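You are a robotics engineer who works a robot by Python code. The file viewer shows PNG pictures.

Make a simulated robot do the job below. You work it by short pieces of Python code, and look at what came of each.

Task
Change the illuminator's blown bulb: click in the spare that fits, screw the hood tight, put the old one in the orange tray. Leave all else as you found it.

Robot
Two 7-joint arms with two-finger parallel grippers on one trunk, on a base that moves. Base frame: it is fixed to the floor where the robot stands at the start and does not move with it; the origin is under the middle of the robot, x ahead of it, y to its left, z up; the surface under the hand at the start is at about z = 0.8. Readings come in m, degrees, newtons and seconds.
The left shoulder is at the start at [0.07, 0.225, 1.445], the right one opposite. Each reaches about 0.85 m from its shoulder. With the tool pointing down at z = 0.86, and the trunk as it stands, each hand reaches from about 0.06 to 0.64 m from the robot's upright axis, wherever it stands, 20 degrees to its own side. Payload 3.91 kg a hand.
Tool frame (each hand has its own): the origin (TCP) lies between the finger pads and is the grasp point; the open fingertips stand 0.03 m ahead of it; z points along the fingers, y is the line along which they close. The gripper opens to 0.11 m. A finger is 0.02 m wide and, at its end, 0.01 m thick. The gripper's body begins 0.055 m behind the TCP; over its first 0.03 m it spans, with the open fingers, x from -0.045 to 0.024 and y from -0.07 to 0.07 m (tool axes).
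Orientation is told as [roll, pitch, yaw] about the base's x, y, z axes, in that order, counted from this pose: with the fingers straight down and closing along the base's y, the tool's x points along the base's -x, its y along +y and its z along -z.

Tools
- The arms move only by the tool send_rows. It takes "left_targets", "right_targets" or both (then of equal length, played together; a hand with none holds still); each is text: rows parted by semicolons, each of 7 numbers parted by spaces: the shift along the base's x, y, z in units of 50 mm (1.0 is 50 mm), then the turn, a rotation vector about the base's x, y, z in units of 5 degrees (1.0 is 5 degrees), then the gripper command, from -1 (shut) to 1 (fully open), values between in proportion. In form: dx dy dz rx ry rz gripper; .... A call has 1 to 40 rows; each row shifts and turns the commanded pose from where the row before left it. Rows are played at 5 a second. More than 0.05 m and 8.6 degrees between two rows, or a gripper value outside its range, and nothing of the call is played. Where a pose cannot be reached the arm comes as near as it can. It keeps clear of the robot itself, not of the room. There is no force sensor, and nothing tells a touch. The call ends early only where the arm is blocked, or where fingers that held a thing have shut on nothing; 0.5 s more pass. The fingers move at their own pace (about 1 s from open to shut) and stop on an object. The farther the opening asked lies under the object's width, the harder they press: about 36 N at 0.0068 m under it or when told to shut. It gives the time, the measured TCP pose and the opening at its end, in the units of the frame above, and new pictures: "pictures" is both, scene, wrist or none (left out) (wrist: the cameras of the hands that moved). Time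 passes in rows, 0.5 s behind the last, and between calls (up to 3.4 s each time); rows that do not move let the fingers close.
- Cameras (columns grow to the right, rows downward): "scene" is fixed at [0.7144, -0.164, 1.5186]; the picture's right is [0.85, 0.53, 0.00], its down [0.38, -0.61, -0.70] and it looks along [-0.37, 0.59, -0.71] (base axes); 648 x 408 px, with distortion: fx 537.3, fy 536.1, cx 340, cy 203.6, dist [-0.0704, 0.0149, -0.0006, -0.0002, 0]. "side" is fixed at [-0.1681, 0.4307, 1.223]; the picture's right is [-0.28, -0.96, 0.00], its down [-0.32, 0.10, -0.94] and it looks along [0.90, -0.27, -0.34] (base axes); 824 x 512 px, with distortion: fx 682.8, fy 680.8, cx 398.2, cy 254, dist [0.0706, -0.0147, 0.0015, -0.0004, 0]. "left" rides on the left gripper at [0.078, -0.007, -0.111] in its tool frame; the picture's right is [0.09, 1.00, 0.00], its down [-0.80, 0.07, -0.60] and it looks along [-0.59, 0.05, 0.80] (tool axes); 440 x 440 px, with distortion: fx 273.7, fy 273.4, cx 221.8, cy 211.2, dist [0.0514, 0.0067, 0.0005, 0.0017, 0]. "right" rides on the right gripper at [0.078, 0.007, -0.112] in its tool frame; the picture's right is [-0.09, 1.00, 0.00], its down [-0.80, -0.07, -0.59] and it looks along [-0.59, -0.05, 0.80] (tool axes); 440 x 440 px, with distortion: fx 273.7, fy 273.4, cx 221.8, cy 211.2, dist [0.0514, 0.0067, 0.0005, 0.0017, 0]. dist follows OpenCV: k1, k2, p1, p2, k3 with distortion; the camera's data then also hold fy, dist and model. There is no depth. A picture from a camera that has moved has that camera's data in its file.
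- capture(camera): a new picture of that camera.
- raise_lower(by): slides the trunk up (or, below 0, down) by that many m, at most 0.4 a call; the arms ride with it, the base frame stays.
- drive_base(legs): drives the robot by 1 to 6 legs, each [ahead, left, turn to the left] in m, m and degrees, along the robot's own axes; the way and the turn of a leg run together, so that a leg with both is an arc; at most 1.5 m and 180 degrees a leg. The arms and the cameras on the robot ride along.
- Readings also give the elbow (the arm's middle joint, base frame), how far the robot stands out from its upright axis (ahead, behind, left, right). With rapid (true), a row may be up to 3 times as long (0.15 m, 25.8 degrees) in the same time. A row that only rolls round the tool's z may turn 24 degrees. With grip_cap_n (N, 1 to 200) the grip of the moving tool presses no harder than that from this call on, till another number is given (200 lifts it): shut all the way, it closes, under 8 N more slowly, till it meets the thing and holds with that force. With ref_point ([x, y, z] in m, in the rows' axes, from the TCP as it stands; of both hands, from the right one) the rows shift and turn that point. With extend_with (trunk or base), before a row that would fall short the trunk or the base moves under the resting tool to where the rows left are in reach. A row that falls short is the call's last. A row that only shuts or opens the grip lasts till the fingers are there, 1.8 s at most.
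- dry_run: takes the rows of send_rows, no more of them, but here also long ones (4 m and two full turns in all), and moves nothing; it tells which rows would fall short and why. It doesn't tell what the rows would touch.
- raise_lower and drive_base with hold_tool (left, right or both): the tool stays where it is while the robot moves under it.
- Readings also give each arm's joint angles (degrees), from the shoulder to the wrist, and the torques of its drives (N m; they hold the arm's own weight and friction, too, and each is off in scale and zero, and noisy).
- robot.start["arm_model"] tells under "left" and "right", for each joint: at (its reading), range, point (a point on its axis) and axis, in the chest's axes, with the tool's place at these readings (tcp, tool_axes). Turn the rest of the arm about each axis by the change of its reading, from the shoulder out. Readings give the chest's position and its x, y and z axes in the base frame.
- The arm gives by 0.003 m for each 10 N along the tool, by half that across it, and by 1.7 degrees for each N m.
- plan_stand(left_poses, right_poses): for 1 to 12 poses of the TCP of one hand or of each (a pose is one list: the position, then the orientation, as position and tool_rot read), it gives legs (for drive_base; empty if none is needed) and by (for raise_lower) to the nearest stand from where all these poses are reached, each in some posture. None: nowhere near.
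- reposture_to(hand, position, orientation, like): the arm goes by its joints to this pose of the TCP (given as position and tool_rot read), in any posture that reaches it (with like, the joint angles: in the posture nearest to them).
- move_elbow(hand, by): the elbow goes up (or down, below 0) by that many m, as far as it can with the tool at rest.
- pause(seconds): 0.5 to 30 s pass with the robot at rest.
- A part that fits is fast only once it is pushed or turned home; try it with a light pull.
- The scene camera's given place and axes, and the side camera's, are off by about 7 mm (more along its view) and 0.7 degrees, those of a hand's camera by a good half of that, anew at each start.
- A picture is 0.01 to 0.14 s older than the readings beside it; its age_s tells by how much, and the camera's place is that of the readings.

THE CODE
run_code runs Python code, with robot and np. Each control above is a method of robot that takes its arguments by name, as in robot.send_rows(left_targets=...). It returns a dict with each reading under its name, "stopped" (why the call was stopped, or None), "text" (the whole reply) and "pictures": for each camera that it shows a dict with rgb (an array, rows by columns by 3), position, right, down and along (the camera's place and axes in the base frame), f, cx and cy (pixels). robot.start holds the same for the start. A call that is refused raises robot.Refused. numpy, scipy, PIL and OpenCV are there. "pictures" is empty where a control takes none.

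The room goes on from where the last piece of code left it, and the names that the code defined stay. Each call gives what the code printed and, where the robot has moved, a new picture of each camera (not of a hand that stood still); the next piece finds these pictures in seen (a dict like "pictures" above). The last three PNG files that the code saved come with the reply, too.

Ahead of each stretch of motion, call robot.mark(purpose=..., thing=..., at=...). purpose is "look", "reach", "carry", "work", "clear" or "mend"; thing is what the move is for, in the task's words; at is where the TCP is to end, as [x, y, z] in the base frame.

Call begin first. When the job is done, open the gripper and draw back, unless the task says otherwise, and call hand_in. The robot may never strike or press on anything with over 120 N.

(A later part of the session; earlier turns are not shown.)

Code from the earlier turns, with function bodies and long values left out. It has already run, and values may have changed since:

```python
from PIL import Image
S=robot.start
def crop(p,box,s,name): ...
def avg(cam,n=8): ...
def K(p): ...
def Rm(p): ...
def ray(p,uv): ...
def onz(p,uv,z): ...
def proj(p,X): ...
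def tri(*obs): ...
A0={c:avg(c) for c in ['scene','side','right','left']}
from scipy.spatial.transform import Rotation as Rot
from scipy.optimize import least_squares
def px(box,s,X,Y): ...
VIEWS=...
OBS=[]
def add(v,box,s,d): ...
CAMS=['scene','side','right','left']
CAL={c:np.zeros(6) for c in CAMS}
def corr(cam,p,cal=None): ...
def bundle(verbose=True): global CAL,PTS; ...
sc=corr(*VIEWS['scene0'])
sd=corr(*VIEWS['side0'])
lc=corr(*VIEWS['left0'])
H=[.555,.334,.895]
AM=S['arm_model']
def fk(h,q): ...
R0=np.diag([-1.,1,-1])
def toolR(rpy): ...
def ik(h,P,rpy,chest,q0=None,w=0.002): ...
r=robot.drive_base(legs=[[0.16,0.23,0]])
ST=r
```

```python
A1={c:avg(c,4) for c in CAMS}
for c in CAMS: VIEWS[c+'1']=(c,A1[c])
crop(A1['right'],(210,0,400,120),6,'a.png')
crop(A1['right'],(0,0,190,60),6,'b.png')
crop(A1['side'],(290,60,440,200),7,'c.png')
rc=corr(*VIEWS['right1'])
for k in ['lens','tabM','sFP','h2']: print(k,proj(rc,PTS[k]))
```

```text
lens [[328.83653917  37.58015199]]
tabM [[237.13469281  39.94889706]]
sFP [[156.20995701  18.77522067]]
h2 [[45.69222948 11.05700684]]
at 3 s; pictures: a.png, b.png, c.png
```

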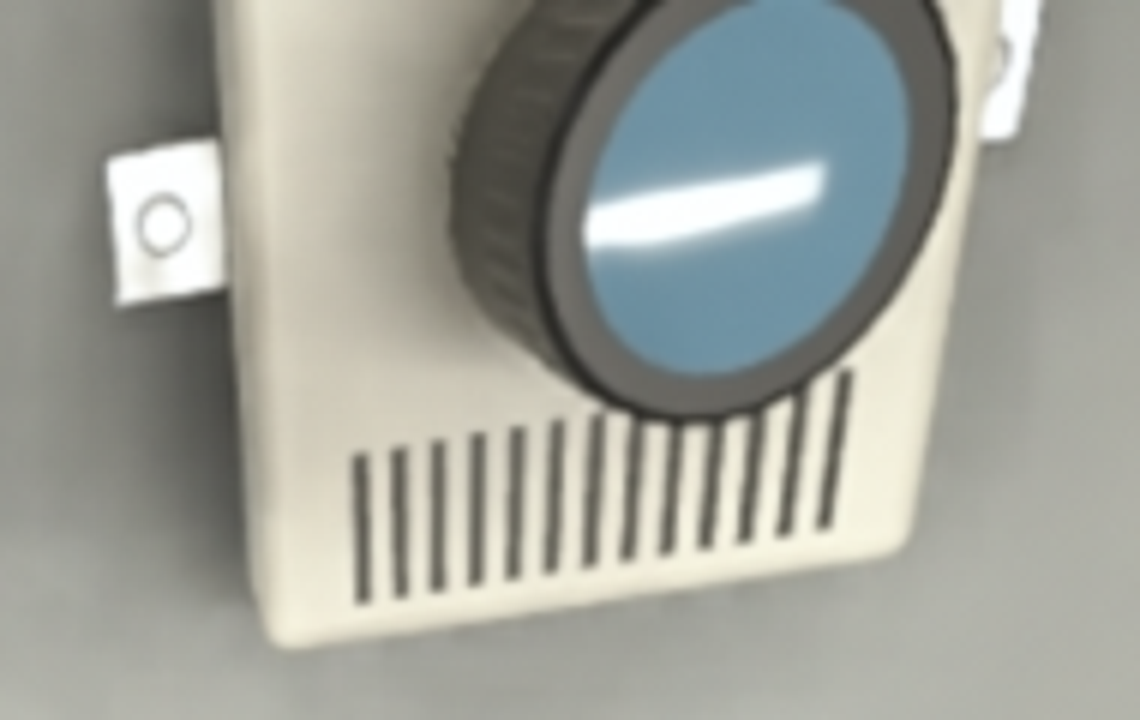

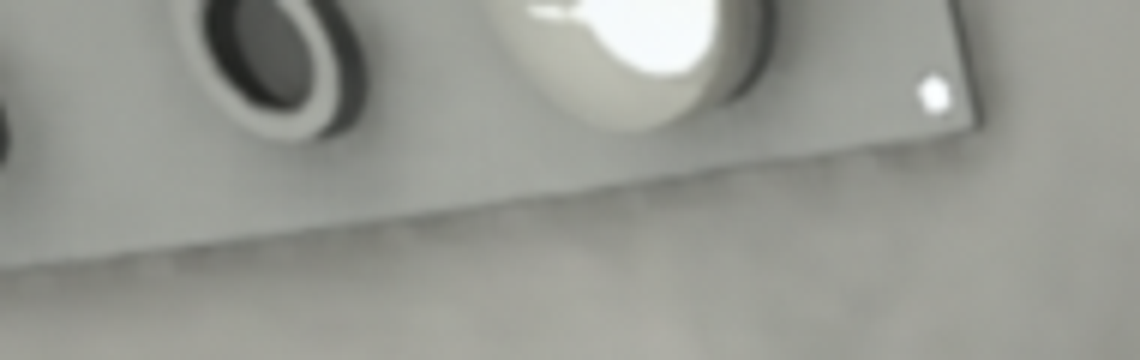

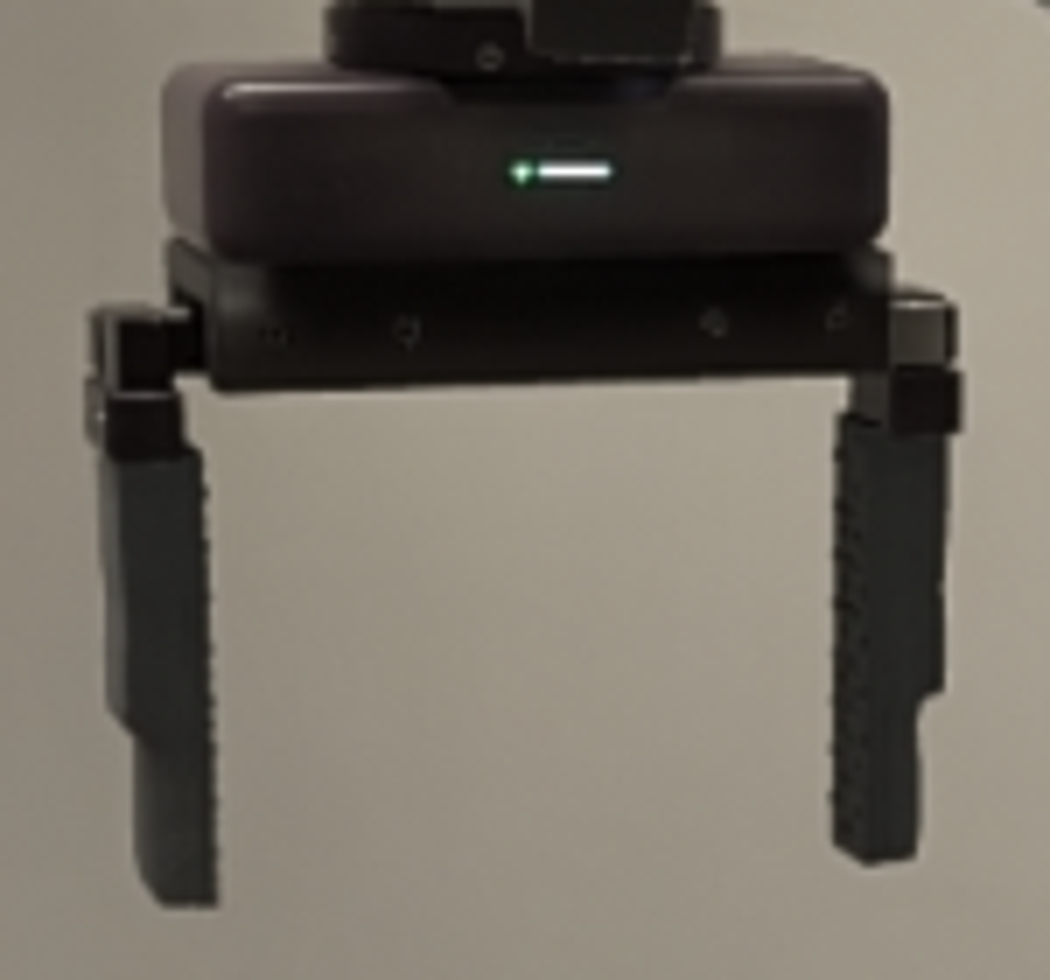

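```python
from scipy.ndimage import map_coordinates, gaussian_filter1d
def fitcirc(xy):
    c=xy.mean(0); s=least_squares(lambda x:np.linalg.norm(xy-x[:2],axis=1)-x[2],[*c,np.linalg.norm(xy-c,axis=1).mean()],loss='cauchy',f_scale=.0002,x_scale=.001)
    return s.x,np.median(abs(s.fun))
def edgecirc(p,c,z,r,chan,w=.006,sign=-1,ang=None,it=3):
    c=np.array(c[:2],float); ang=np.radians(np.arange(0,360,4) if ang is None else ang)
    for _ in range(it):
        out=[]
        for a in ang:
            rr=np.linspace(r-w,r+w,81); X=np.c_[c[0]+rr*np.cos(a),c[1]+rr*np.sin(a),np.full(81,z)]
            uv=proj(p,X)
            if uv.min()<0 or uv[:,0].max()>chan.shape[1]-1 or uv[:,1].max()>chan.shape[0]-1: continue
            g=gaussian_filter1d(map_coordinates(chan,[uv[:,1],uv[:,0]],order=1),.0004/(w/40),order=1,mode='nearest')*sign
            out.append(X[np.argmax(g),:2])
        x,e=fitcirc(np.array(out)); c=x[:2]; r=x[2]; w=max(w*.6,.0015)
    return np.r_[c,z],r,e
def lensobs(v,c,name='lens'):
    p=corr(*VIEWS[v]); im=p['rgb'].astype(float); ch=im[...,2]-0.6*im[...,0]
    C,r,e=edgecirc(p,c,c[2],.0205,ch); print(v,C.round(4),round(r,4),round(e,5))
    OBS[:]=[o for o in OBS if not(o[0]==v and o[1]==name)]; OBS.append((v,name,tuple(proj(p,C)[0])))
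add('right1',(210,0),6,dict(tabM=(164,225),g1N=(360,453),g1F=(364,604),g13N=(846,369),g13F=(823,531)))
add('right1',(0,0),6,dict(sFP=(934,94)))
add('scene0',(280,220),6,dict(g1N=(924,511),g1F=(1021,552),g13N=(1043,275),g13F=(1133,311)))
lensobs('right1',onz(rc,(334,30),.903)); lensobs('side1',PTS['lens']); lensobs('scene0',PTS['lens']);lensobs('side0',PTS['lens'])
bundle()
for v in ['right1','side1','scene0']: lensobs(v,PTS['lens'])
```

```text
right1 [0.552  0.3373 0.903 ] 0.0203 5e-05
side1 [0.5556 0.3341 0.9034] 0.0202 0.0002
scene0 [0.5548 0.3342 0.9034] 0.0203 0.00017
side0 [0.5556 0.3341 0.9034] 0.0202 0.00017
cost 23.716168965133996 154
scene [ 1.7 -2.4 -4.2] [0.05 0.37 0.37]
side [-0.2 -0.7  2.9] [-0.38 -0.03  0.75]
right [-1.6 -1.7  9.1] [-0.06 -0.87  0.92]
left [ 0.9  0.5 -3.1] [ 0.04 -0.05 -0.08]
cap [ 0.5845 -0.0791  0.8147] [3.4 2.6 4.3]
fBM [0.4823 0.3218 0.8096] [3.6 2.4 4.3]
fBP [0.4796 0.3771 0.8085] [3.9 2.3 4.6]
fTM [0.4819 0.3222 0.8256] [3.6 2.3 4.2]
fTP [0.479  0.378  0.8249] [3.9 2.3 4.6]
g13F [0.6122 0.3843 0.836 ] [3.2 2.3 5. ]
g13N [0.5862 0.3828 0.8354] [3.1 2.4 5.1]
g1F [0.6184 0.3004 0.8348] [3.1 2.3 4.4]
g1N [0.5923 0.2985 0.8348] [3.1 2.3 4.3]
h2 [0.5222 0.0682 0.8129] [3.1 2.5 3.7]
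h3 [0.5265 0.0035 0.8132] [3.1 2.5 3.8]
lFM [0.5146 0.2841 0.8363] [3.1 2.3 3.8]
lNM [0.4964 0.2831 0.8365] [3.1 2.3 3.8]
lNP [0.4895 0.3826 0.8365] [3.3 2.2 4.1]
lens [0.5532 0.3371 0.9046] [3.  2.  3.9]
sFP [0.5336 0.1786 0.8026] [3.  2.5 3.7]
sNM [ 0.4955 -0.0184  0.8023] [3.  2.5 3.7]
sNP [0.4807 0.1751 0.8026] [3.  2.5 3.6]
tabM [0.5585 0.2655 0.7964] [3.1 2.4 4.2]
vFM [0.4973 0.1084 0.8032] [3.  2.6 3.6]
vFP [0.4935 0.1643 0.8031] [3.1 2.5 3.7]
vNM [0.4837 0.1082 0.8031] [3.  2.5 3.5]
vNP [0.4802 0.1641 0.8025] [3.  2.5 3.6]
wFM [0.5025 0.0381 0.803 ] [3.1 2.6 3.7]
wFP [0.4985 0.0947 0.8032] [3.  2.5 3.6]
wNM [0.489  0.0379 0.8029] [3.  2.5 3.6]
wNP [0.4852 0.0939 0.8022] [3.  2.5 3.6]
right1 [0.5532 0.3373 0.9046] 0.0201 5e-05
side1 [0.5532 0.337  0.9046] 0.0201 0.00016
scene0 [0.5533 0.3363 0.9046] 0.0202 0.0002
at 3 s; pictures: none, as the robot has not moved
```

```python
def mosaic(p,boxes,s,name):
    ims=[Image.fromarray(np.clip(255*(np.asarray(p['rgb'],float)/255)**.7,0,255).astype(np.uint8)).crop(b) for b in boxes]
    ims=[i.resize((i.width*s,i.height*s),Image.BICUBIC) for i in ims]
    o=Image.new('RGB',(sum(i.width for i in ims),max(i.height for i in ims)));x=0
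    for i in ims:o.paste(i,(x,0));x+=i.width
    o.save(name)
mosaic(A1['right'],[(85,160,145,220),(300,145,360,205)],10,'a.png')
mosaic(A1['left'],[(85,140,145,200),(290,155,350,215)],10,'b.png')
mosaic(A1['right'],[(0,250,440,440)],3,'c.png')
for h in ['right','left']:
    T=toolR(ST[h+'_tool_rot']);p0=np.array(ST[h+'_position']);c=corr(*VIEWS[h+'1'])
    print(h,proj(c,[p0+T@np.array([x,y,.03]) for y in(-.055,.055) for x in (.01,-.01)]).round(1))
```

```text
right [[114.  169.7]
 [124.5 200.6]
 [322.2 156.7]
 [316.7 189.5]]
left [[124.2 154.2]
 [128.6 184.9]
 [316.7 169.1]
 [307.2 197.7]]
at 3 s; pictures: a.png, b.png, c.png
```

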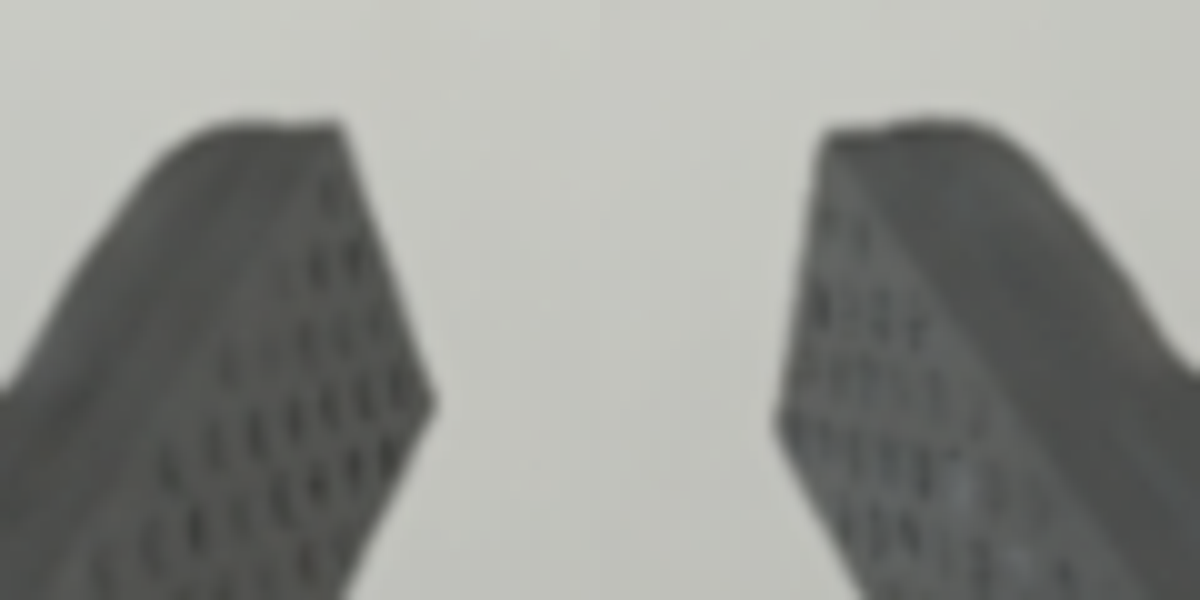

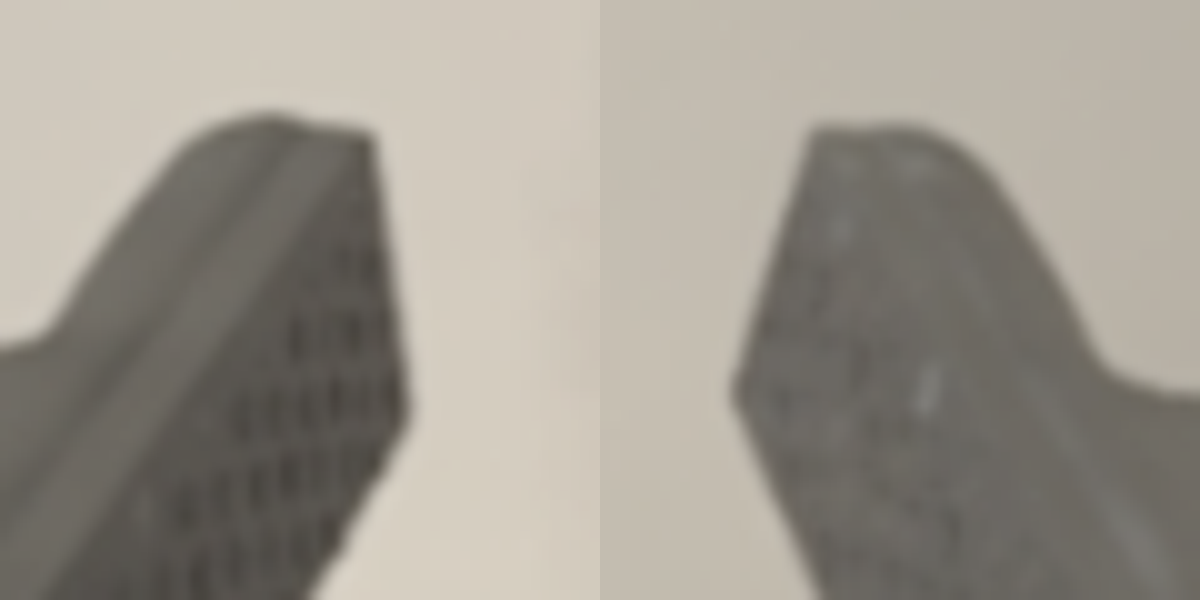

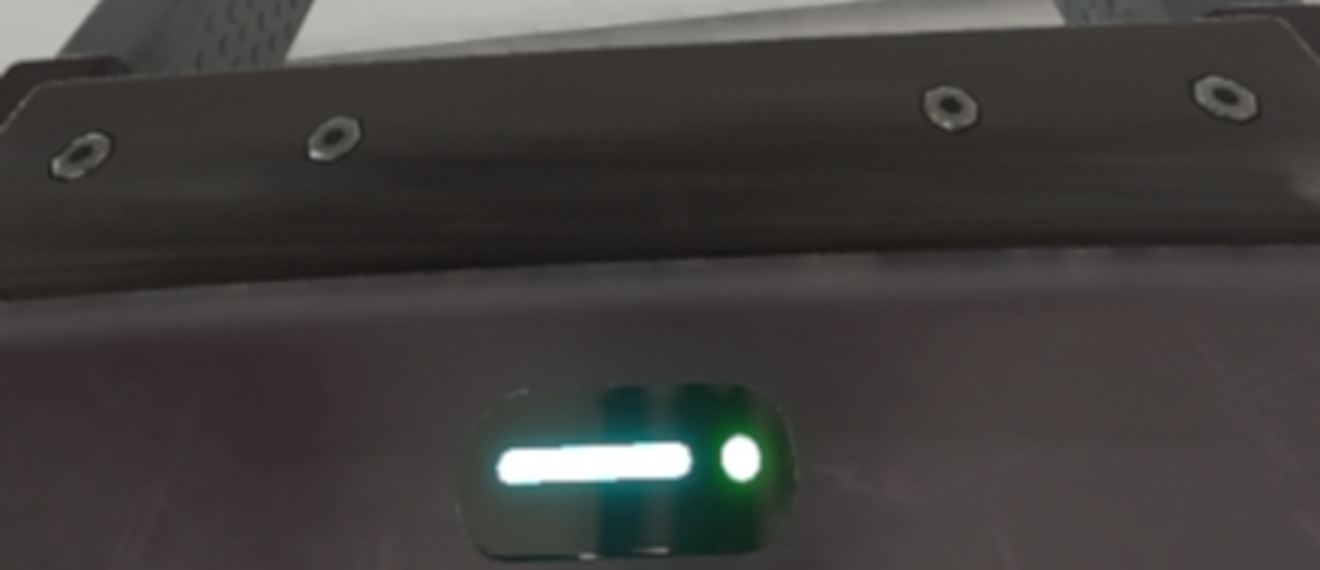

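```python
mosaic(A1['left'],[(0,220,440,380)],3,'a.png')
mosaic(A0['side'],[(40,180,290,380)],5,'b.png')
mosaic(A0['side'],[(545,70,705,220)],7,'c.png')
```

```text
at 3 s; pictures: a.png, b.png, c.png
```

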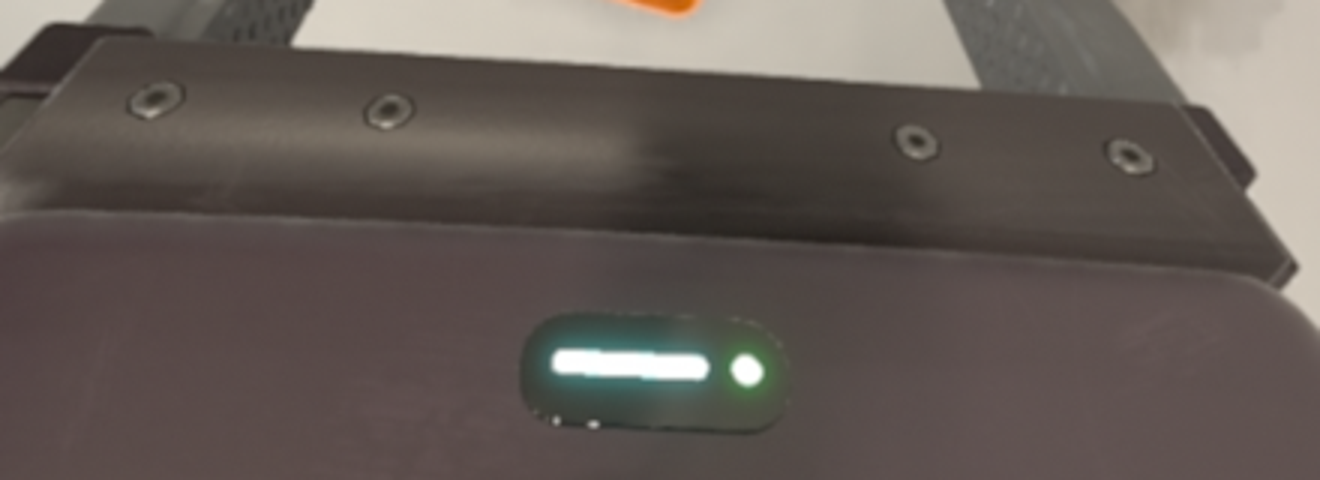

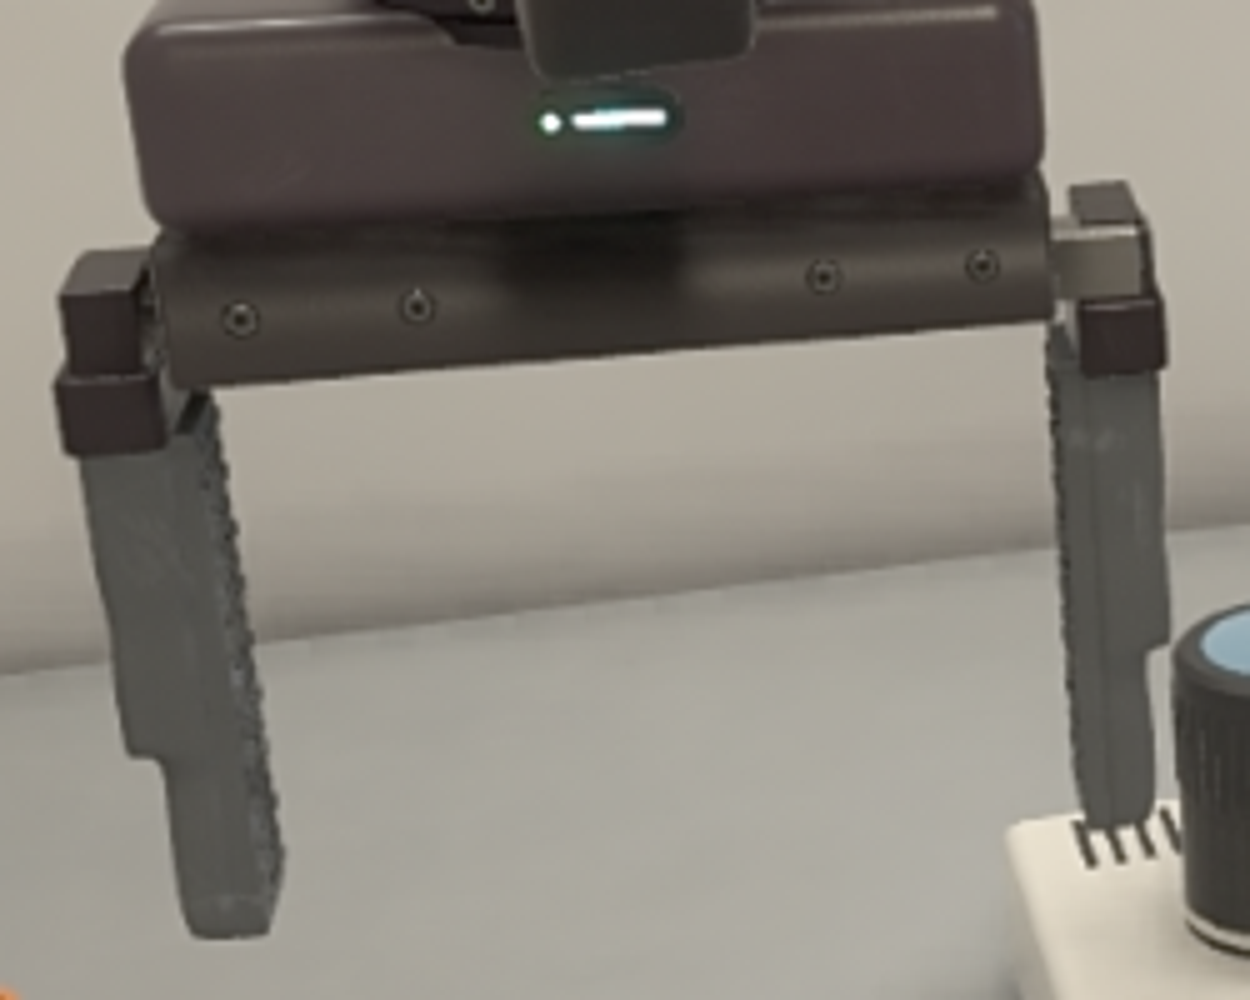

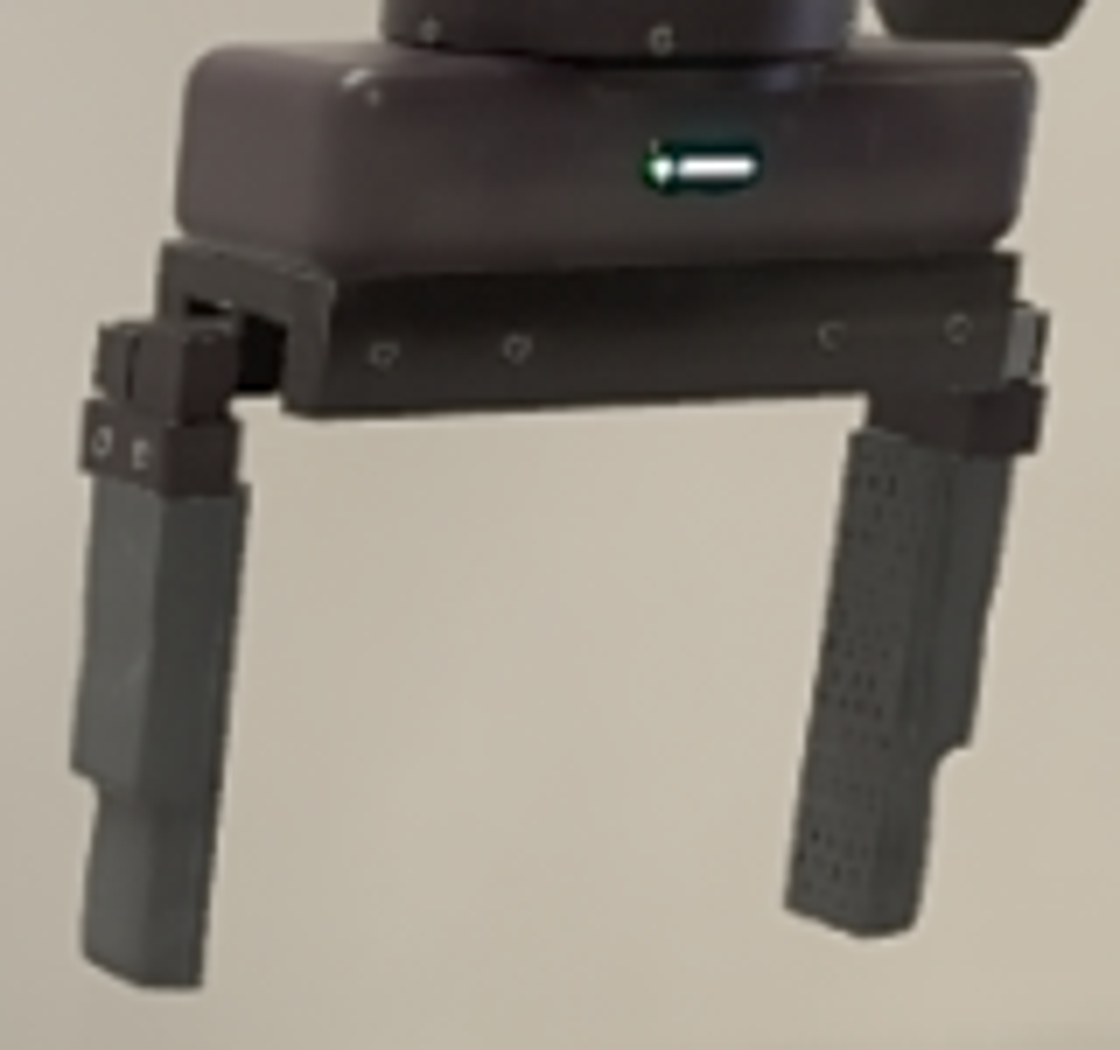

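```python
POSE={}
def setpose(tag,st):
    for h in('left','right'): POSE[h+tag]=(np.array(st[h+'_position']),toolR(st[h+'_tool_rot']),st[h+'_finger_gap'])
setpose('0',S);setpose('1',ST)
TOBS=[]
def tadd(v,pose,box,s,d):
    for k,(X,Y) in d.items(): TOBS.append((v,pose,k,px(box,s,X,Y)))
tadd('right1','right1',(85,160),10,{'t+-':(342,119),'t--':(439,404)})
tadd('right1','right1',(240,145),10,{'t++':(822,128),'t-+':(773,422)})
tadd('left1','left1',(85,140),10,{'t+-':(377,129),'t--':(414,414)})
tadd('left1','left1',(230,155),10,{'t++':(812,123),'t-+':(729,390)})
tadd('right1','right1',(0,250),3,{'s2-':(81,155),'s1-':(334,138),'s1+':(951,106),'s2+':(1225,97),'led':(741,458)})
tadd('left1','left1',(0,220),3,{'s2-':(156,100),'s1-':(389,110),'s1+':(916,141),'s2+':(1130,156),'led':(747,370)})
tadd('side0','left0',(40,180),5,{'s2+':(240,319),'s1+':(418,306),'s1-':(824,276),'s2-':(983,265),'led':(550,123),'t++':(268,936)})
tadd('side0','right0',(545,70),7,{'s2+':(384,353),'s1+':(517,347),'s1-':(832,334),'s2-':(958,328),'led':(662,168),'t++':(201,988),'t--':(784,908)})
tadd('side1','right1',(290,60),7,{'s2+':(274,334),'s1+':(406,331),'s1-':(713,322),'s2-':(836,318),'led':(521,172),'t++':(217,906),'t--':(833,846)})
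G0=np.array([.009,0,.03, .02,.027,.05,-.06, .024,.007,-.09]); GS=np.array([.002,.001,.001]+[.02]*7); G=G0.copy()
def tpt(k,g,gap):
    sg={'+':1,'-':-1}
    if k=='led': return g[7:10]
    if k[0]=='t': return np.array([sg[k[1]]*g[0],sg[k[2]]*(gap/2+g[1]),g[2]])
    return np.array([g[3],sg[k[2]]*g[3+int(k[1])],g[6]])
DP={}
def cview(v,cal=None,dp=None):
    q=corr(*VIEWS[v],cal); dp=DP if dp is None else dp
    if v in dp:
        e=dp[v];Rr=Rot.from_rotvec(e[3:]).as_matrix();p0=POSE[v][0]
        q['position']=p0+e[:3]+Rr@(q['position']-p0)
        for a in('right','down','along'): q[a]=Rr@q[a]
    return q
def bundle(show=None):
    global CAL,PTS,G,DP
    names=sorted({k for v,k,u in OBS if sum(1 for o in OBS if o[1]==k)>1})
    X0=[tri(*[(cview(v),u) for v,k,u in OBS if k==n])[0] for n in names]
    ps=sorted({v for v,k,u in OBS if v in POSE}|{o[1] for o in TOBS}); n1=34+6*len(ps)
    def un(x): return {c:x[6*i:6*i+6] for i,c in enumerate(CAMS)},x[24:34],dict(zip(ps,x[34:n1].reshape(-1,6))),dict(zip(names,x[n1:].reshape(-1,3)))
    def f(x,lab=None):
        cal,g,dp,pts=un(x); r=[]
        for v in VIEWS:
            X=[];U=[];L=[]
            for vv,k,u in OBS:
                if vv==v and k in pts: X.append(pts[k]);U.append(u);L.append(k)
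            for vv,po,k,u in TOBS:
                if vv==v:
                    p0,T,gap=POSE[po];d=T@tpt(k,g,gap);X.append(p0+dp[po][:3]+d+np.cross(dp[po][3:],d));U.append(u);L.append(po+k)
            if X:
                e=proj(cview(v,cal,dp),X)-U; r+=list(e.ravel()/.35)
                if lab:
                    for l,ee in zip(L,e):
                        if np.linalg.norm(ee)>.9: print('res',v,l,ee.round(2))
        for c in CAMS:
            s=1 if c in('scene','side') else .6
            r+=list(cal[c][:3]/(np.array([.006,.006,.011])*s))+list(cal[c][3:]/np.radians(.7*s))
        r+=list((g-G0)/GS)
        for p in ps: r+=list(dp[p][:3]/.0004)+list(dp[p][3:]/np.radians(.08))
        return np.array(r)
    s=least_squares(f,np.r_[np.ravel([CAL[c] for c in CAMS]),G,np.zeros(6*len(ps)),np.ravel(X0)],loss='soft_l1',x_scale=0.01,max_nfev=25)
    CAL,G,DP,PTS=un(s.x)
    sd=np.sqrt(np.diag(np.linalg.inv(s.jac.T@s.jac)))[n1:].reshape(-1,3)
    print('cost',s.cost,len(s.fun),'G',(G*1e3).round(1))
    for c in CAMS: print(c,(CAL[c][:3]*1e3).round(1),np.degrees(CAL[c][3:]).round(2))
    for p in ps: print(p,(DP[p][:3]*1e3).round(1),np.degrees(DP[p][3:]).round(2))
    for n,d in zip(names,sd):
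        if show is None or n in show: print(n,PTS[n].round(4),(d*1e3).round(1))
    f(s.x,True)
bundle()
```

```text
cost 56.51368804316475 264 G [  9.5   0.7  33.1  23.1  25.1  45.8 -60.9  24.5   6.5 -84.8]
scene [ 1.6 -2.5 -4.2] [0.04 0.37 0.35]
side [ 0.1 -0.2  1.3] [-0.44 -0.03  0.67]
right [-2.5 -3.1  6.2] [ 0.03 -0.8   0.79]
left [ 3.2  1.6 -5.5] [-0.08 -0.05 -0.14]
left0 [ 0.2 -0.8  0.3] [-0.03  0.03 -0.03]
left1 [ 0.  0. -0.] [ 0. -0. -0.]
right0 [ 1.5  0.8 -0.4] [-0.04  0.01  0.01]
right1 [ 1.7  0.3 -1.3] [ 0.04 -0.06 -0.01]
cap [ 0.5842 -0.0797  0.8148] [2.1 1.6 3.7]
fBM [0.4825 0.3219 0.8095] [2.  0.8 3.7]
fBP [0.4796 0.3773 0.8087] [2.1 0.9 3.8]
fTM [0.4822 0.3222 0.8255] [2.  0.9 3.7]
fTP [0.4794 0.3783 0.8249] [2.  0.9 3.7]
g13F [0.6121 0.3841 0.8361] [1.8 1.3 4.4]
g13N [0.5861 0.3827 0.8354] [1.7 1.5 4.5]
g1F [0.6182 0.3002 0.8349] [1.8 0.8 3.9]
g1N [0.592  0.2983 0.8349] [1.7 0.8 3.9]
h2 [0.5219 0.068  0.813 ] [1.7 1.  3.6]
h3 [0.5262 0.0031 0.8133] [1.8 1.2 3.6]
lFM [0.5145 0.284  0.8366] [1.6 0.7 3.5]
lNM [0.4963 0.2831 0.8367] [1.6 0.7 3.5]
lNP [0.4897 0.3828 0.8367] [1.6 0.9 3.6]
lens [0.5529 0.3369 0.9051] [1.5 0.7 3.5]
sFP [0.5332 0.1785 0.8029] [1.6 0.7 3.6]
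sNM [ 0.4951 -0.0188  0.8023] [1.7 1.3 3.6]
sNP [0.4803 0.1749 0.803 ] [1.5 0.7 3.5]
tabM [0.5583 0.2654 0.7969] [1.7 0.7 3.8]
vFM [0.497  0.1084 0.8033] [1.6 1.  3.5]
vFP [0.4933 0.1643 0.8033] [1.7 1.  3.6]
vNM [0.4834 0.1081 0.8033] [1.6 0.9 3.5]
vNP [0.4799 0.1641 0.8027] [1.5 0.8 3.5]
wFM [0.5021 0.038  0.8031] [1.8 1.3 3.6]
wFP [0.4982 0.0946 0.8034] [1.6 1.  3.5]
wNM [0.4886 0.0377 0.803 ] [1.6 1.1 3.5]
wNP [0.4848 0.0938 0.8024] [1.6 0.9 3.5]
res side1 right1t-- [-0.58 -0.83]
res right1 right1t-+ [-0.26  1.32]
at 3 s; pictures: none, as the robot has not moved
```

```python
CMD={h:dict(p=np.array(ST[h+'_position']),R=Rot.from_euler('xyz',ST[h+'_tool_rot'],degrees=True),g=1.0) for h in('left','right')}
def gv(w): return w/0.11*2-1
def ease(n,a=.25):
    t=(np.arange(n)+.5)/n; v=np.minimum(1,np.minimum(t,1-t)/a+.1); return np.r_[0,np.cumsum(v)/v.sum()]
def path(h,pts,rpy=None,g=None,n=None,step=.03,blend=.03,gspan=(0,1),cmd=None):
    c=cmd or CMD[h]; W=[c['p']]+[np.array(p,float) for p in pts]; D=[W[0]]
    for i in range(1,len(W)-1):
        a,b=W[i-1]-W[i],W[i+1]-W[i]; la,lb=np.linalg.norm(a),np.linalg.norm(b)
        A=W[i]+a/la*min(blend,la/2);B=W[i]+b/lb*min(blend,lb/2)
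        D+=[(1-t)**2*A+2*t*(1-t)*W[i]+t*t*B for t in np.linspace(0,1,12)]
    D=np.array(D+[W[-1]]); s=np.r_[0,np.cumsum(np.linalg.norm(np.diff(D,axis=0),axis=1))]
    R1=c['R'] if rpy is None else Rot.from_euler('xyz',rpy,degrees=True); rv=np.degrees((R1*c['R'].inv()).as_rotvec())
    g1=c['g'] if g is None else g
    if n is None: n=max(2,int(np.ceil(max(s[-1]/step,np.linalg.norm(rv)/8.3)*1.28)))
    u=ease(n); Pp=np.c_[[np.interp(u*s[-1],s,D[:,i]) for i in range(3)]].T
    rows=[np.r_[(Pp[i+1]-Pp[i])/.05,rv*(u[i+1]-u[i])/5,c['g']+(g1-c['g'])*np.clip((u[i+1]-gspan[0])/(gspan[1]-gspan[0]),0,1)] for i in range(n)]
    return rows
def after(c,rows):
    c=dict(c)
    for r in rows: c=dict(p=c['p']+np.array(r[:3])*.05,R=Rot.from_rotvec(np.radians(np.array(r[3:6])*5))*c['R'],g=r[6])
    return c
def txt(rows): return '; '.join(' '.join('%.5f'%v for v in r) for r in rows)
def report(r,hs):
    print('t',r['t'],'stopped',r['stopped'],'chest',r['chest position'])
    for h in hs:
        print(h,'pos',r[h+'_position'],'rot',r[h+'_tool_rot'],'gap',r[h+'_finger_gap'],'| meas-cmd mm',((np.array(r[h+'_position'])-CMD[h]['p'])*1e3).round(1),'cmdrot',CMD[h]['R'].as_euler('xyz',degrees=True).round(1))
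        print('   q',r[h+'_joint angles'],'tau',r[h+'_joint torques'])
def send(left=None,right=None,**kw):
    global ST
    hs=[]
    for h,rows in(('left',left),('right',right)):
        if rows is not None: kw[h+'_targets']=txt(rows);hs.append(h)
    r=robot.send_rows(**kw); ST=r
    for h,rows in(('left',left),('right',right)):
        if rows is not None: CMD[h]=after(CMD[h],rows)
    report(r,hs)
    if r['stopped']: print(r['text'])
    return r
def turn(deg,g,n,dz=0):
    u=np.diff(ease(n,.15)); return [np.r_[0,0,dz*k/.05,0,0,deg*k/5,g] for k in u]
for y0,tt in[(-70,270),(-90,300),(-110,320)]:
    rows=path('right',[[.553,.337,.965]],[0,0,y0],gv(.08))+[np.r_[0,0,-.075/.05,0,0,0,0]]+[np.r_[0,0,0,0,0,tt/50,0]]*10
    print(y0,len(rows),robot.dry_run(right_targets=txt(rows))['text'])
```

```text
-70 22 right hand would fall short: row 7, 8, 9, 10, 11, 12, 13, 14, 15, 16, 17, 18, 19, 20, 21, 22 (row 7: the arm would meet the robot's body; short by 0.011 m and 5.0 degrees; another posture of the arm reaches the last pose; with extend_with the robot looks for a place from which the rows are in reach)
-90 25 right hand would fall short: row 9, 10, 11, 12, 13, 14, 15, 16, 17, 18, 19, 20, 21, 22, 23, 24, 25 (row 9: the arm would meet the robot's body; short by 0.013 m and 8.0 degrees; another posture of the arm reaches the last pose; with extend_with the robot looks for a place from which the rows are in reach)
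-110 28 right hand would fall short: row 10, 11, 12, 13, 14, 15, 16, 17, 18, 19, 20, 21, 22, 23, 24, 25, 26, 27, 28 (row 10: the arm would meet the robot's body; short by 0.003 m and 2.0 degrees; another posture of the arm reaches the last pose; with extend_with the robot looks for a place from which the rows are in reach)
at 3 s; pictures: scene, side
```

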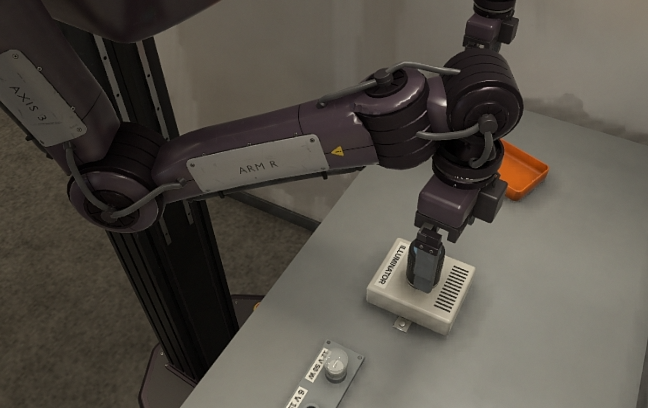

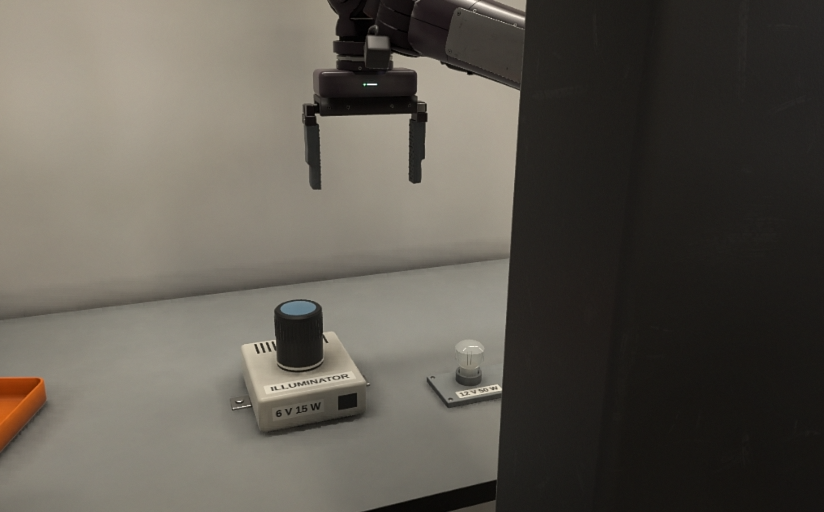

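```python
chest=np.array(ST['chest position'])
def ikfix(h,P,rpy,j,val,q0):
    rg=np.array(AM[h]['range']);Rt=toolR(rpy);rg=rg.copy();rg[6]=[-400,400]
    def f(q):
        p,R,_=fk(h,q); return np.r_[p+chest-P,0.3*Rot.from_matrix(R@Rt.T).as_rotvec(),(q[j]-val)*.002]
    s=least_squares(f,q0,bounds=(rg[:,0],rg[:,1]),x_scale=50); return s.x,np.linalg.norm(s.fun),fk(h,s.x)[2][3]+chest
for z in(.885,.965,1.0):
    q=np.array([24,-10,-52,54,-44,-72,94.])
    for v in(-45,-55,-65,-75,-85,-95,-105):
        q,e,el=ikfix('right',np.array([.553,.337,z]),[0,0,0],2,v,q); print(z,q.round(),round(e,4),el.round(3))
for y0 in (0,-40):
  for z in (.965,.945):
    rows=path('right',[[.553,.337,z]],[0,0,y0],gv(.08),n=16)
    print(y0,len(rows),robot.dry_run(right_targets=txt(rows))['text'])
```

```text
0.885 [ 17. -10. -45.  59. -22. -77.  67.] 0.0 [0.328 0.077 1.169]
0.885 [ 29.  -9. -55.  51. -53. -66. 103.] 0.0 [0.383 0.072 1.194]
0.885 [ 36.  -9. -65.  47. -60. -56. 117.] 0.0 [0.409 0.074 1.212]
0.885 [ 41.  -9. -75.  45. -63. -47. 126.] 0.0 [0.428 0.078 1.229]
0.885 [ 46. -10. -85.  45. -64. -38. 134.] 0.0 [0.443 0.082 1.246]
0.885 [ 51. -11. -95.  45. -64. -28. 142.] 0.0 [0.455 0.089 1.262]
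0.885 [  56.  -13. -105.   46.  -62.  -19.  149.] 0.0 [0.466 0.096 1.279]
0.965 [ 30. -12. -45.  58. -82. -76. 127.] 0.0 [0.389 0.084 1.201]
0.965 [ 36.  -9. -55.  58. -84. -66. 135.] 0.0004 [0.414 0.075 1.216]
0.965 [ 42.  -8. -65.  58. -83. -55. 141.] 0.0 [0.436 0.068 1.233]
0.965 [ 48.  -7. -75.  59. -81. -45. 147.] 0.0 [0.455 0.064 1.253]
0.965 [ 54.  -6. -85.  60. -79. -35. 152.] 0.0 [0.472 0.063 1.275]
0.965 [ 61.  -7. -95.  62. -75. -25. 157.] 0.0 [0.487 0.066 1.3  ]
0.965 [  67.   -9. -105.   64.  -70.  -15.  163.] 0.0 [0.499 0.073 1.327]
1.0 [ 29. -14. -41.  60. -84. -81. 126.] 0.0236 [0.383 0.094 1.2  ]
1.0 [ 38. -10. -55.  59. -84. -65. 136.] 0.0271 [0.42  0.076 1.221]
1.0 [ 47.  -6. -70.  62. -84. -48. 146.] 0.0225 [0.453 0.06  1.249]
1.0 [ 54.  -5. -79.  64. -84. -38. 153.] 0.0118 [0.472 0.057 1.273]
1.0 [ 58.  -6. -85.  66. -83. -32. 158.] 0.0 [0.484 0.06  1.292]
1.0 [ 65.  -6. -95.  68. -78. -22. 163.] 0.0 [0.499 0.061 1.32 ]
1.0 [  72.   -8. -105.   70.  -72.  -12.  168.] 0.0 [0.51  0.068 1.352]
0 16 right hand would fall short: row 10, 11, 12, 13, 14, 15 (row 10: the arm would meet the robot's body; short by 0.012 m and 0.0 degrees; another posture of the arm reaches the last pose; with extend_with the robot looks for a place from which the rows are in reach)
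0 16 right hand would fall short: row 9, 10, 11, 12, 13, 14 (row 9: the arm would meet the robot's body; short by 0.01 m and 0.0 degrees; another posture of the arm reaches the last pose; with extend_with the robot looks for a place from which the rows are in reach)
-40 16 right hand would fall short: row 10, 11, 12, 13, 14, 15 (row 10: the arm would meet the robot's body; short by 0.01 m and 3.0 degrees; the last pose is in reach with the trunk moved by -0.2 m; with extend_with the robot looks for a place from which the rows are in reach)
-40 16 right hand would fall short: row 9, 10, 11, 12, 13, 14, 15 (row 9: the arm would meet the robot's body; short by 0.006 m and 2.0 degrees; another posture of the arm reaches the last pose; with extend_with the robot looks for a place from which the rows are in reach)
at 3 s; pictures: scene, side
```

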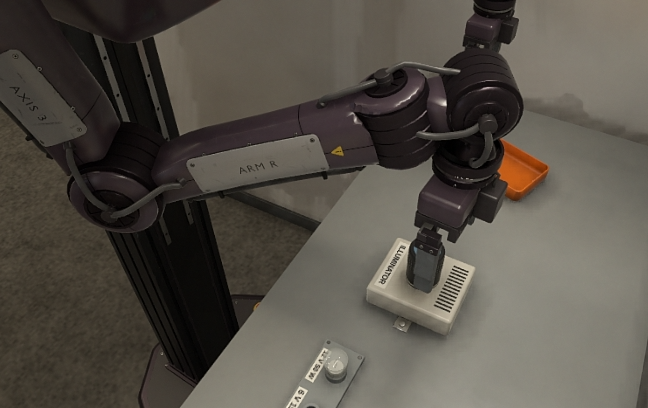

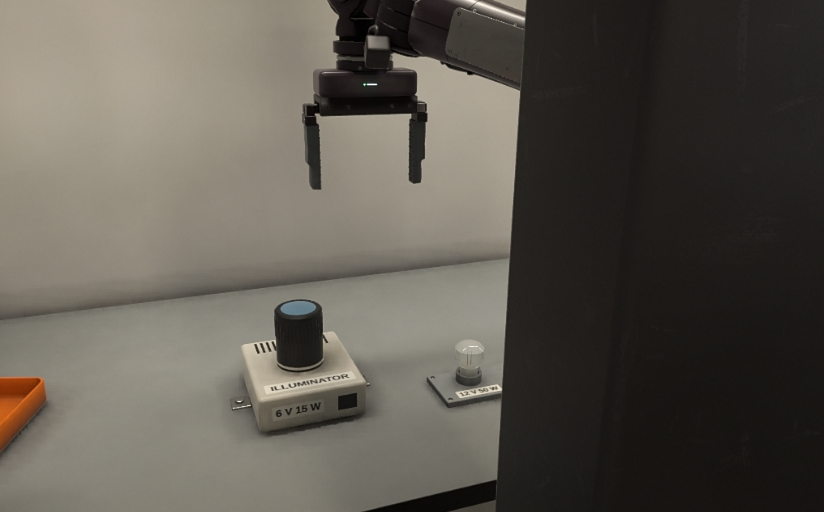

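```python
def eq(P,a):
    d=np.array(P)-np.r_[chest[:2],0]; return Rot.from_euler('z',-a,degrees=True).apply(d)+np.r_[chest[:2],0]
a=14
for y0,tt in[(-60,270),(-90,300),(-110,320)]:
    rows=path('right',[eq([.553,.337,.965],a)],[0,0,y0],gv(.08))+[np.r_[0,0,-.08/.05,0,0,0,0]]+[np.r_[0,0,0,0,0,tt/50,0]]*10+[np.r_[0,0,.09/.05,0,0,0,0]]
    print(y0,len(rows),robot.dry_run(right_targets=txt(rows))['text'])
rows=path('right',[eq([.584,-.08,.95],a),eq([.584,-.08,.84],a)],[0,0,0]);print(robot.dry_run(right_targets=txt(rows))['text'])
rr=path('right',[eq([.584,-.08,.95],a)],n=10)+[np.r_[np.zeros(6),1]]*20
rl=path('left',[eq([.553,.337,.97],a),eq([.553,.337,.88],a)],[0,0,0],n=20); rl+=path('left',[eq([.553,.337,.97],a),eq([.573,.68,.95],a),eq([.573,.68,.84],a)],n=10,cmd=after(CMD['left'],rl))
print(robot.dry_run(right_targets=txt(rr),left_targets=txt(rl))['text'])
lc=cview('left1');print([onz(lc,uv,.797).round(3) for uv in[(368,215),(405,130),(438,55)]])
```

```text
-60 22 every row is in reach
-90 26 every row is in reach
-110 29 every row is in reach
right hand would fall short: row 7, 9, 10, 11, 12, 13, 14, 15, 16, 17 (row 7: the arm would meet the robot's body; short by 0.029 m and 0.0 degrees; another posture of the arm reaches the last pose; with extend_with the robot looks for a place from which the rows are in reach)
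right hand would fall short: row 3, 4, 5, 6, 7, 8, 9, 10, 11, 12, 13, 14, 15, 16, 17, 18, 19, 20, 21, 22, 23, 24, 25, 26, 27, 28, 29, 30 (row 3: the arm would meet the robot's body; short by 0.009 m and 0.0 degrees; another posture of the arm reaches the last pose; with extend_with the robot looks for a place from which the rows are in reach)
[array([0.626, 0.929, 0.797]), array([0.497, 0.92 , 0.797]), array([0.419, 0.914, 0.797])]
at 3 s; pictures: scene, side
```

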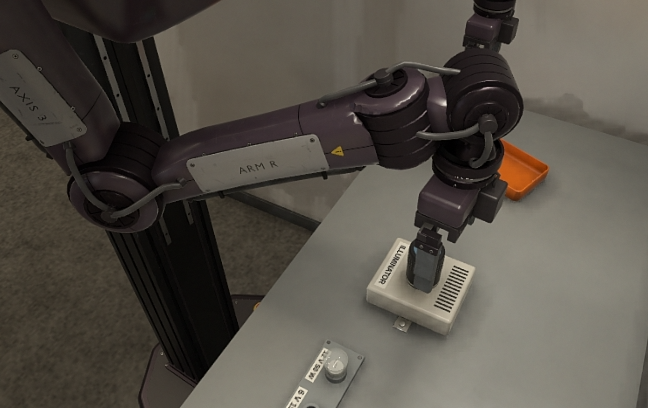

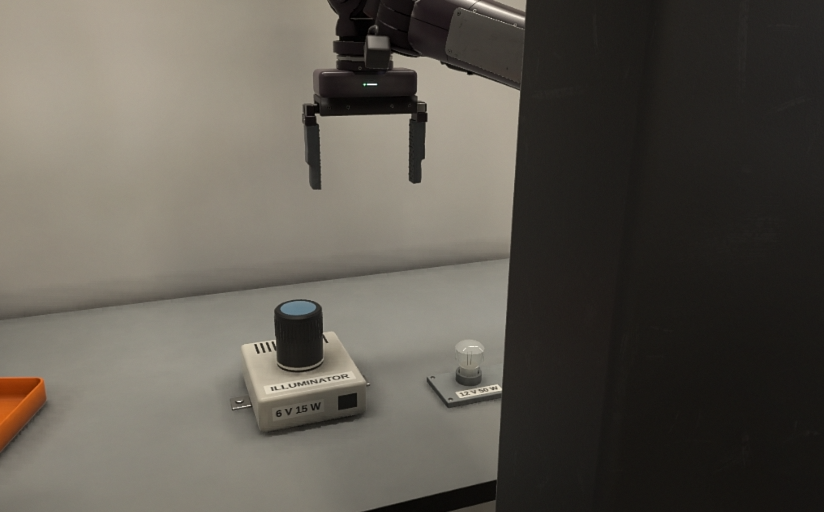

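```python
def coarse(h,seq,a,c=None):
    c=dict(c or CMD[h]);rows=[];yaw=c['R'].as_euler('xyz',degrees=True)[2];p=c['p']
    for P_,y,n in seq:
        q=eq(P_,a)
        rows+=[np.r_[(q-p)/n/.05,0,0,(y-a-yaw)/n/5,0]]*n;p=q;yaw=y-a
    return rows
for a in(9,12,15):
  for ys in(0,-30,60):
    seq=[([.553,.337,.965],-70,3),([.553,.337,.885],-70,2),([.553,.337,.885],130,3),([.553,.337,.98],130,2),([.63,.17,.97],60,3),([.63,.17,.845],60,2),([.63,.17,.93],60,2),([.584,-.08,.93],ys,4),([.584,-.08,.845],ys,2),([.584,-.08,.95],ys,2),([.553,.337,.95],ys,4),([.553,.337,.88],ys,2)]
    print(a,ys,robot.dry_run(right_targets=txt(coarse('right',seq,a)))['text'])
```

```text
9 0 right hand would fall short: row 4 (row 4: the arm would meet the robot's body; short by 0.015 m and 0.0 degrees; another posture of the arm reaches the last pose; with extend_with the robot looks for a place from which the rows are in reach)
9 -30 right hand would fall short: row 4, 28, 29 (row 4: the arm would meet the robot's body; short by 0.015 m and 0.0 degrees; another posture of the arm reaches the last pose; with extend_with the robot looks for a place from which the rows are in reach)
9 60 right hand would fall short: row 4 (row 4: the arm would meet the robot's body; short by 0.015 m and 0.0 degrees; another posture of the arm reaches the last pose; with extend_with the robot looks for a place from which the rows are in reach)
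12 0 right hand would fall short: row 5 (row 5: the arm would meet the robot's body; short by 0.028 m and 0.0 degrees; another posture of the arm reaches the last pose; with extend_with the robot looks for a place from which the rows are in reach)
12 -30 right hand would fall short: row 5, 28, 29 (row 5: the arm would meet the robot's body; short by 0.028 m and 0.0 degrees; another posture of the arm reaches the last pose; with extend_with the robot looks for a place from which the rows are in reach)
12 60 right hand would fall short: row 5 (row 5: the arm would meet the robot's body; short by 0.028 m and 0.0 degrees; another posture of the arm reaches the last pose; with extend_with the robot looks for a place from which the rows are in reach)
15 0 right hand would fall short: row 10 (row 10: the arm would meet the robot's body; short by 0.024 m and 0.0 degrees; another posture of the arm reaches the last pose; with extend_with the robot looks for a place from which the rows are in reach)
15 -30 right hand would fall short: row 10 (row 10: the arm would meet the robot's body; short by 0.024 m and 0.0 degrees; another posture of the arm reaches the last pose; with extend_with the robot looks for a place from which the rows are in reach)
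15 60 right hand would fall short: row 10 (row 10: the arm would meet the robot's body; short by 0.024 m and 0.0 degrees; another posture of the arm reaches the last pose; with extend_with the robot looks for a place from which the rows are in reach)
at 3 s; pictures: scene, side
```

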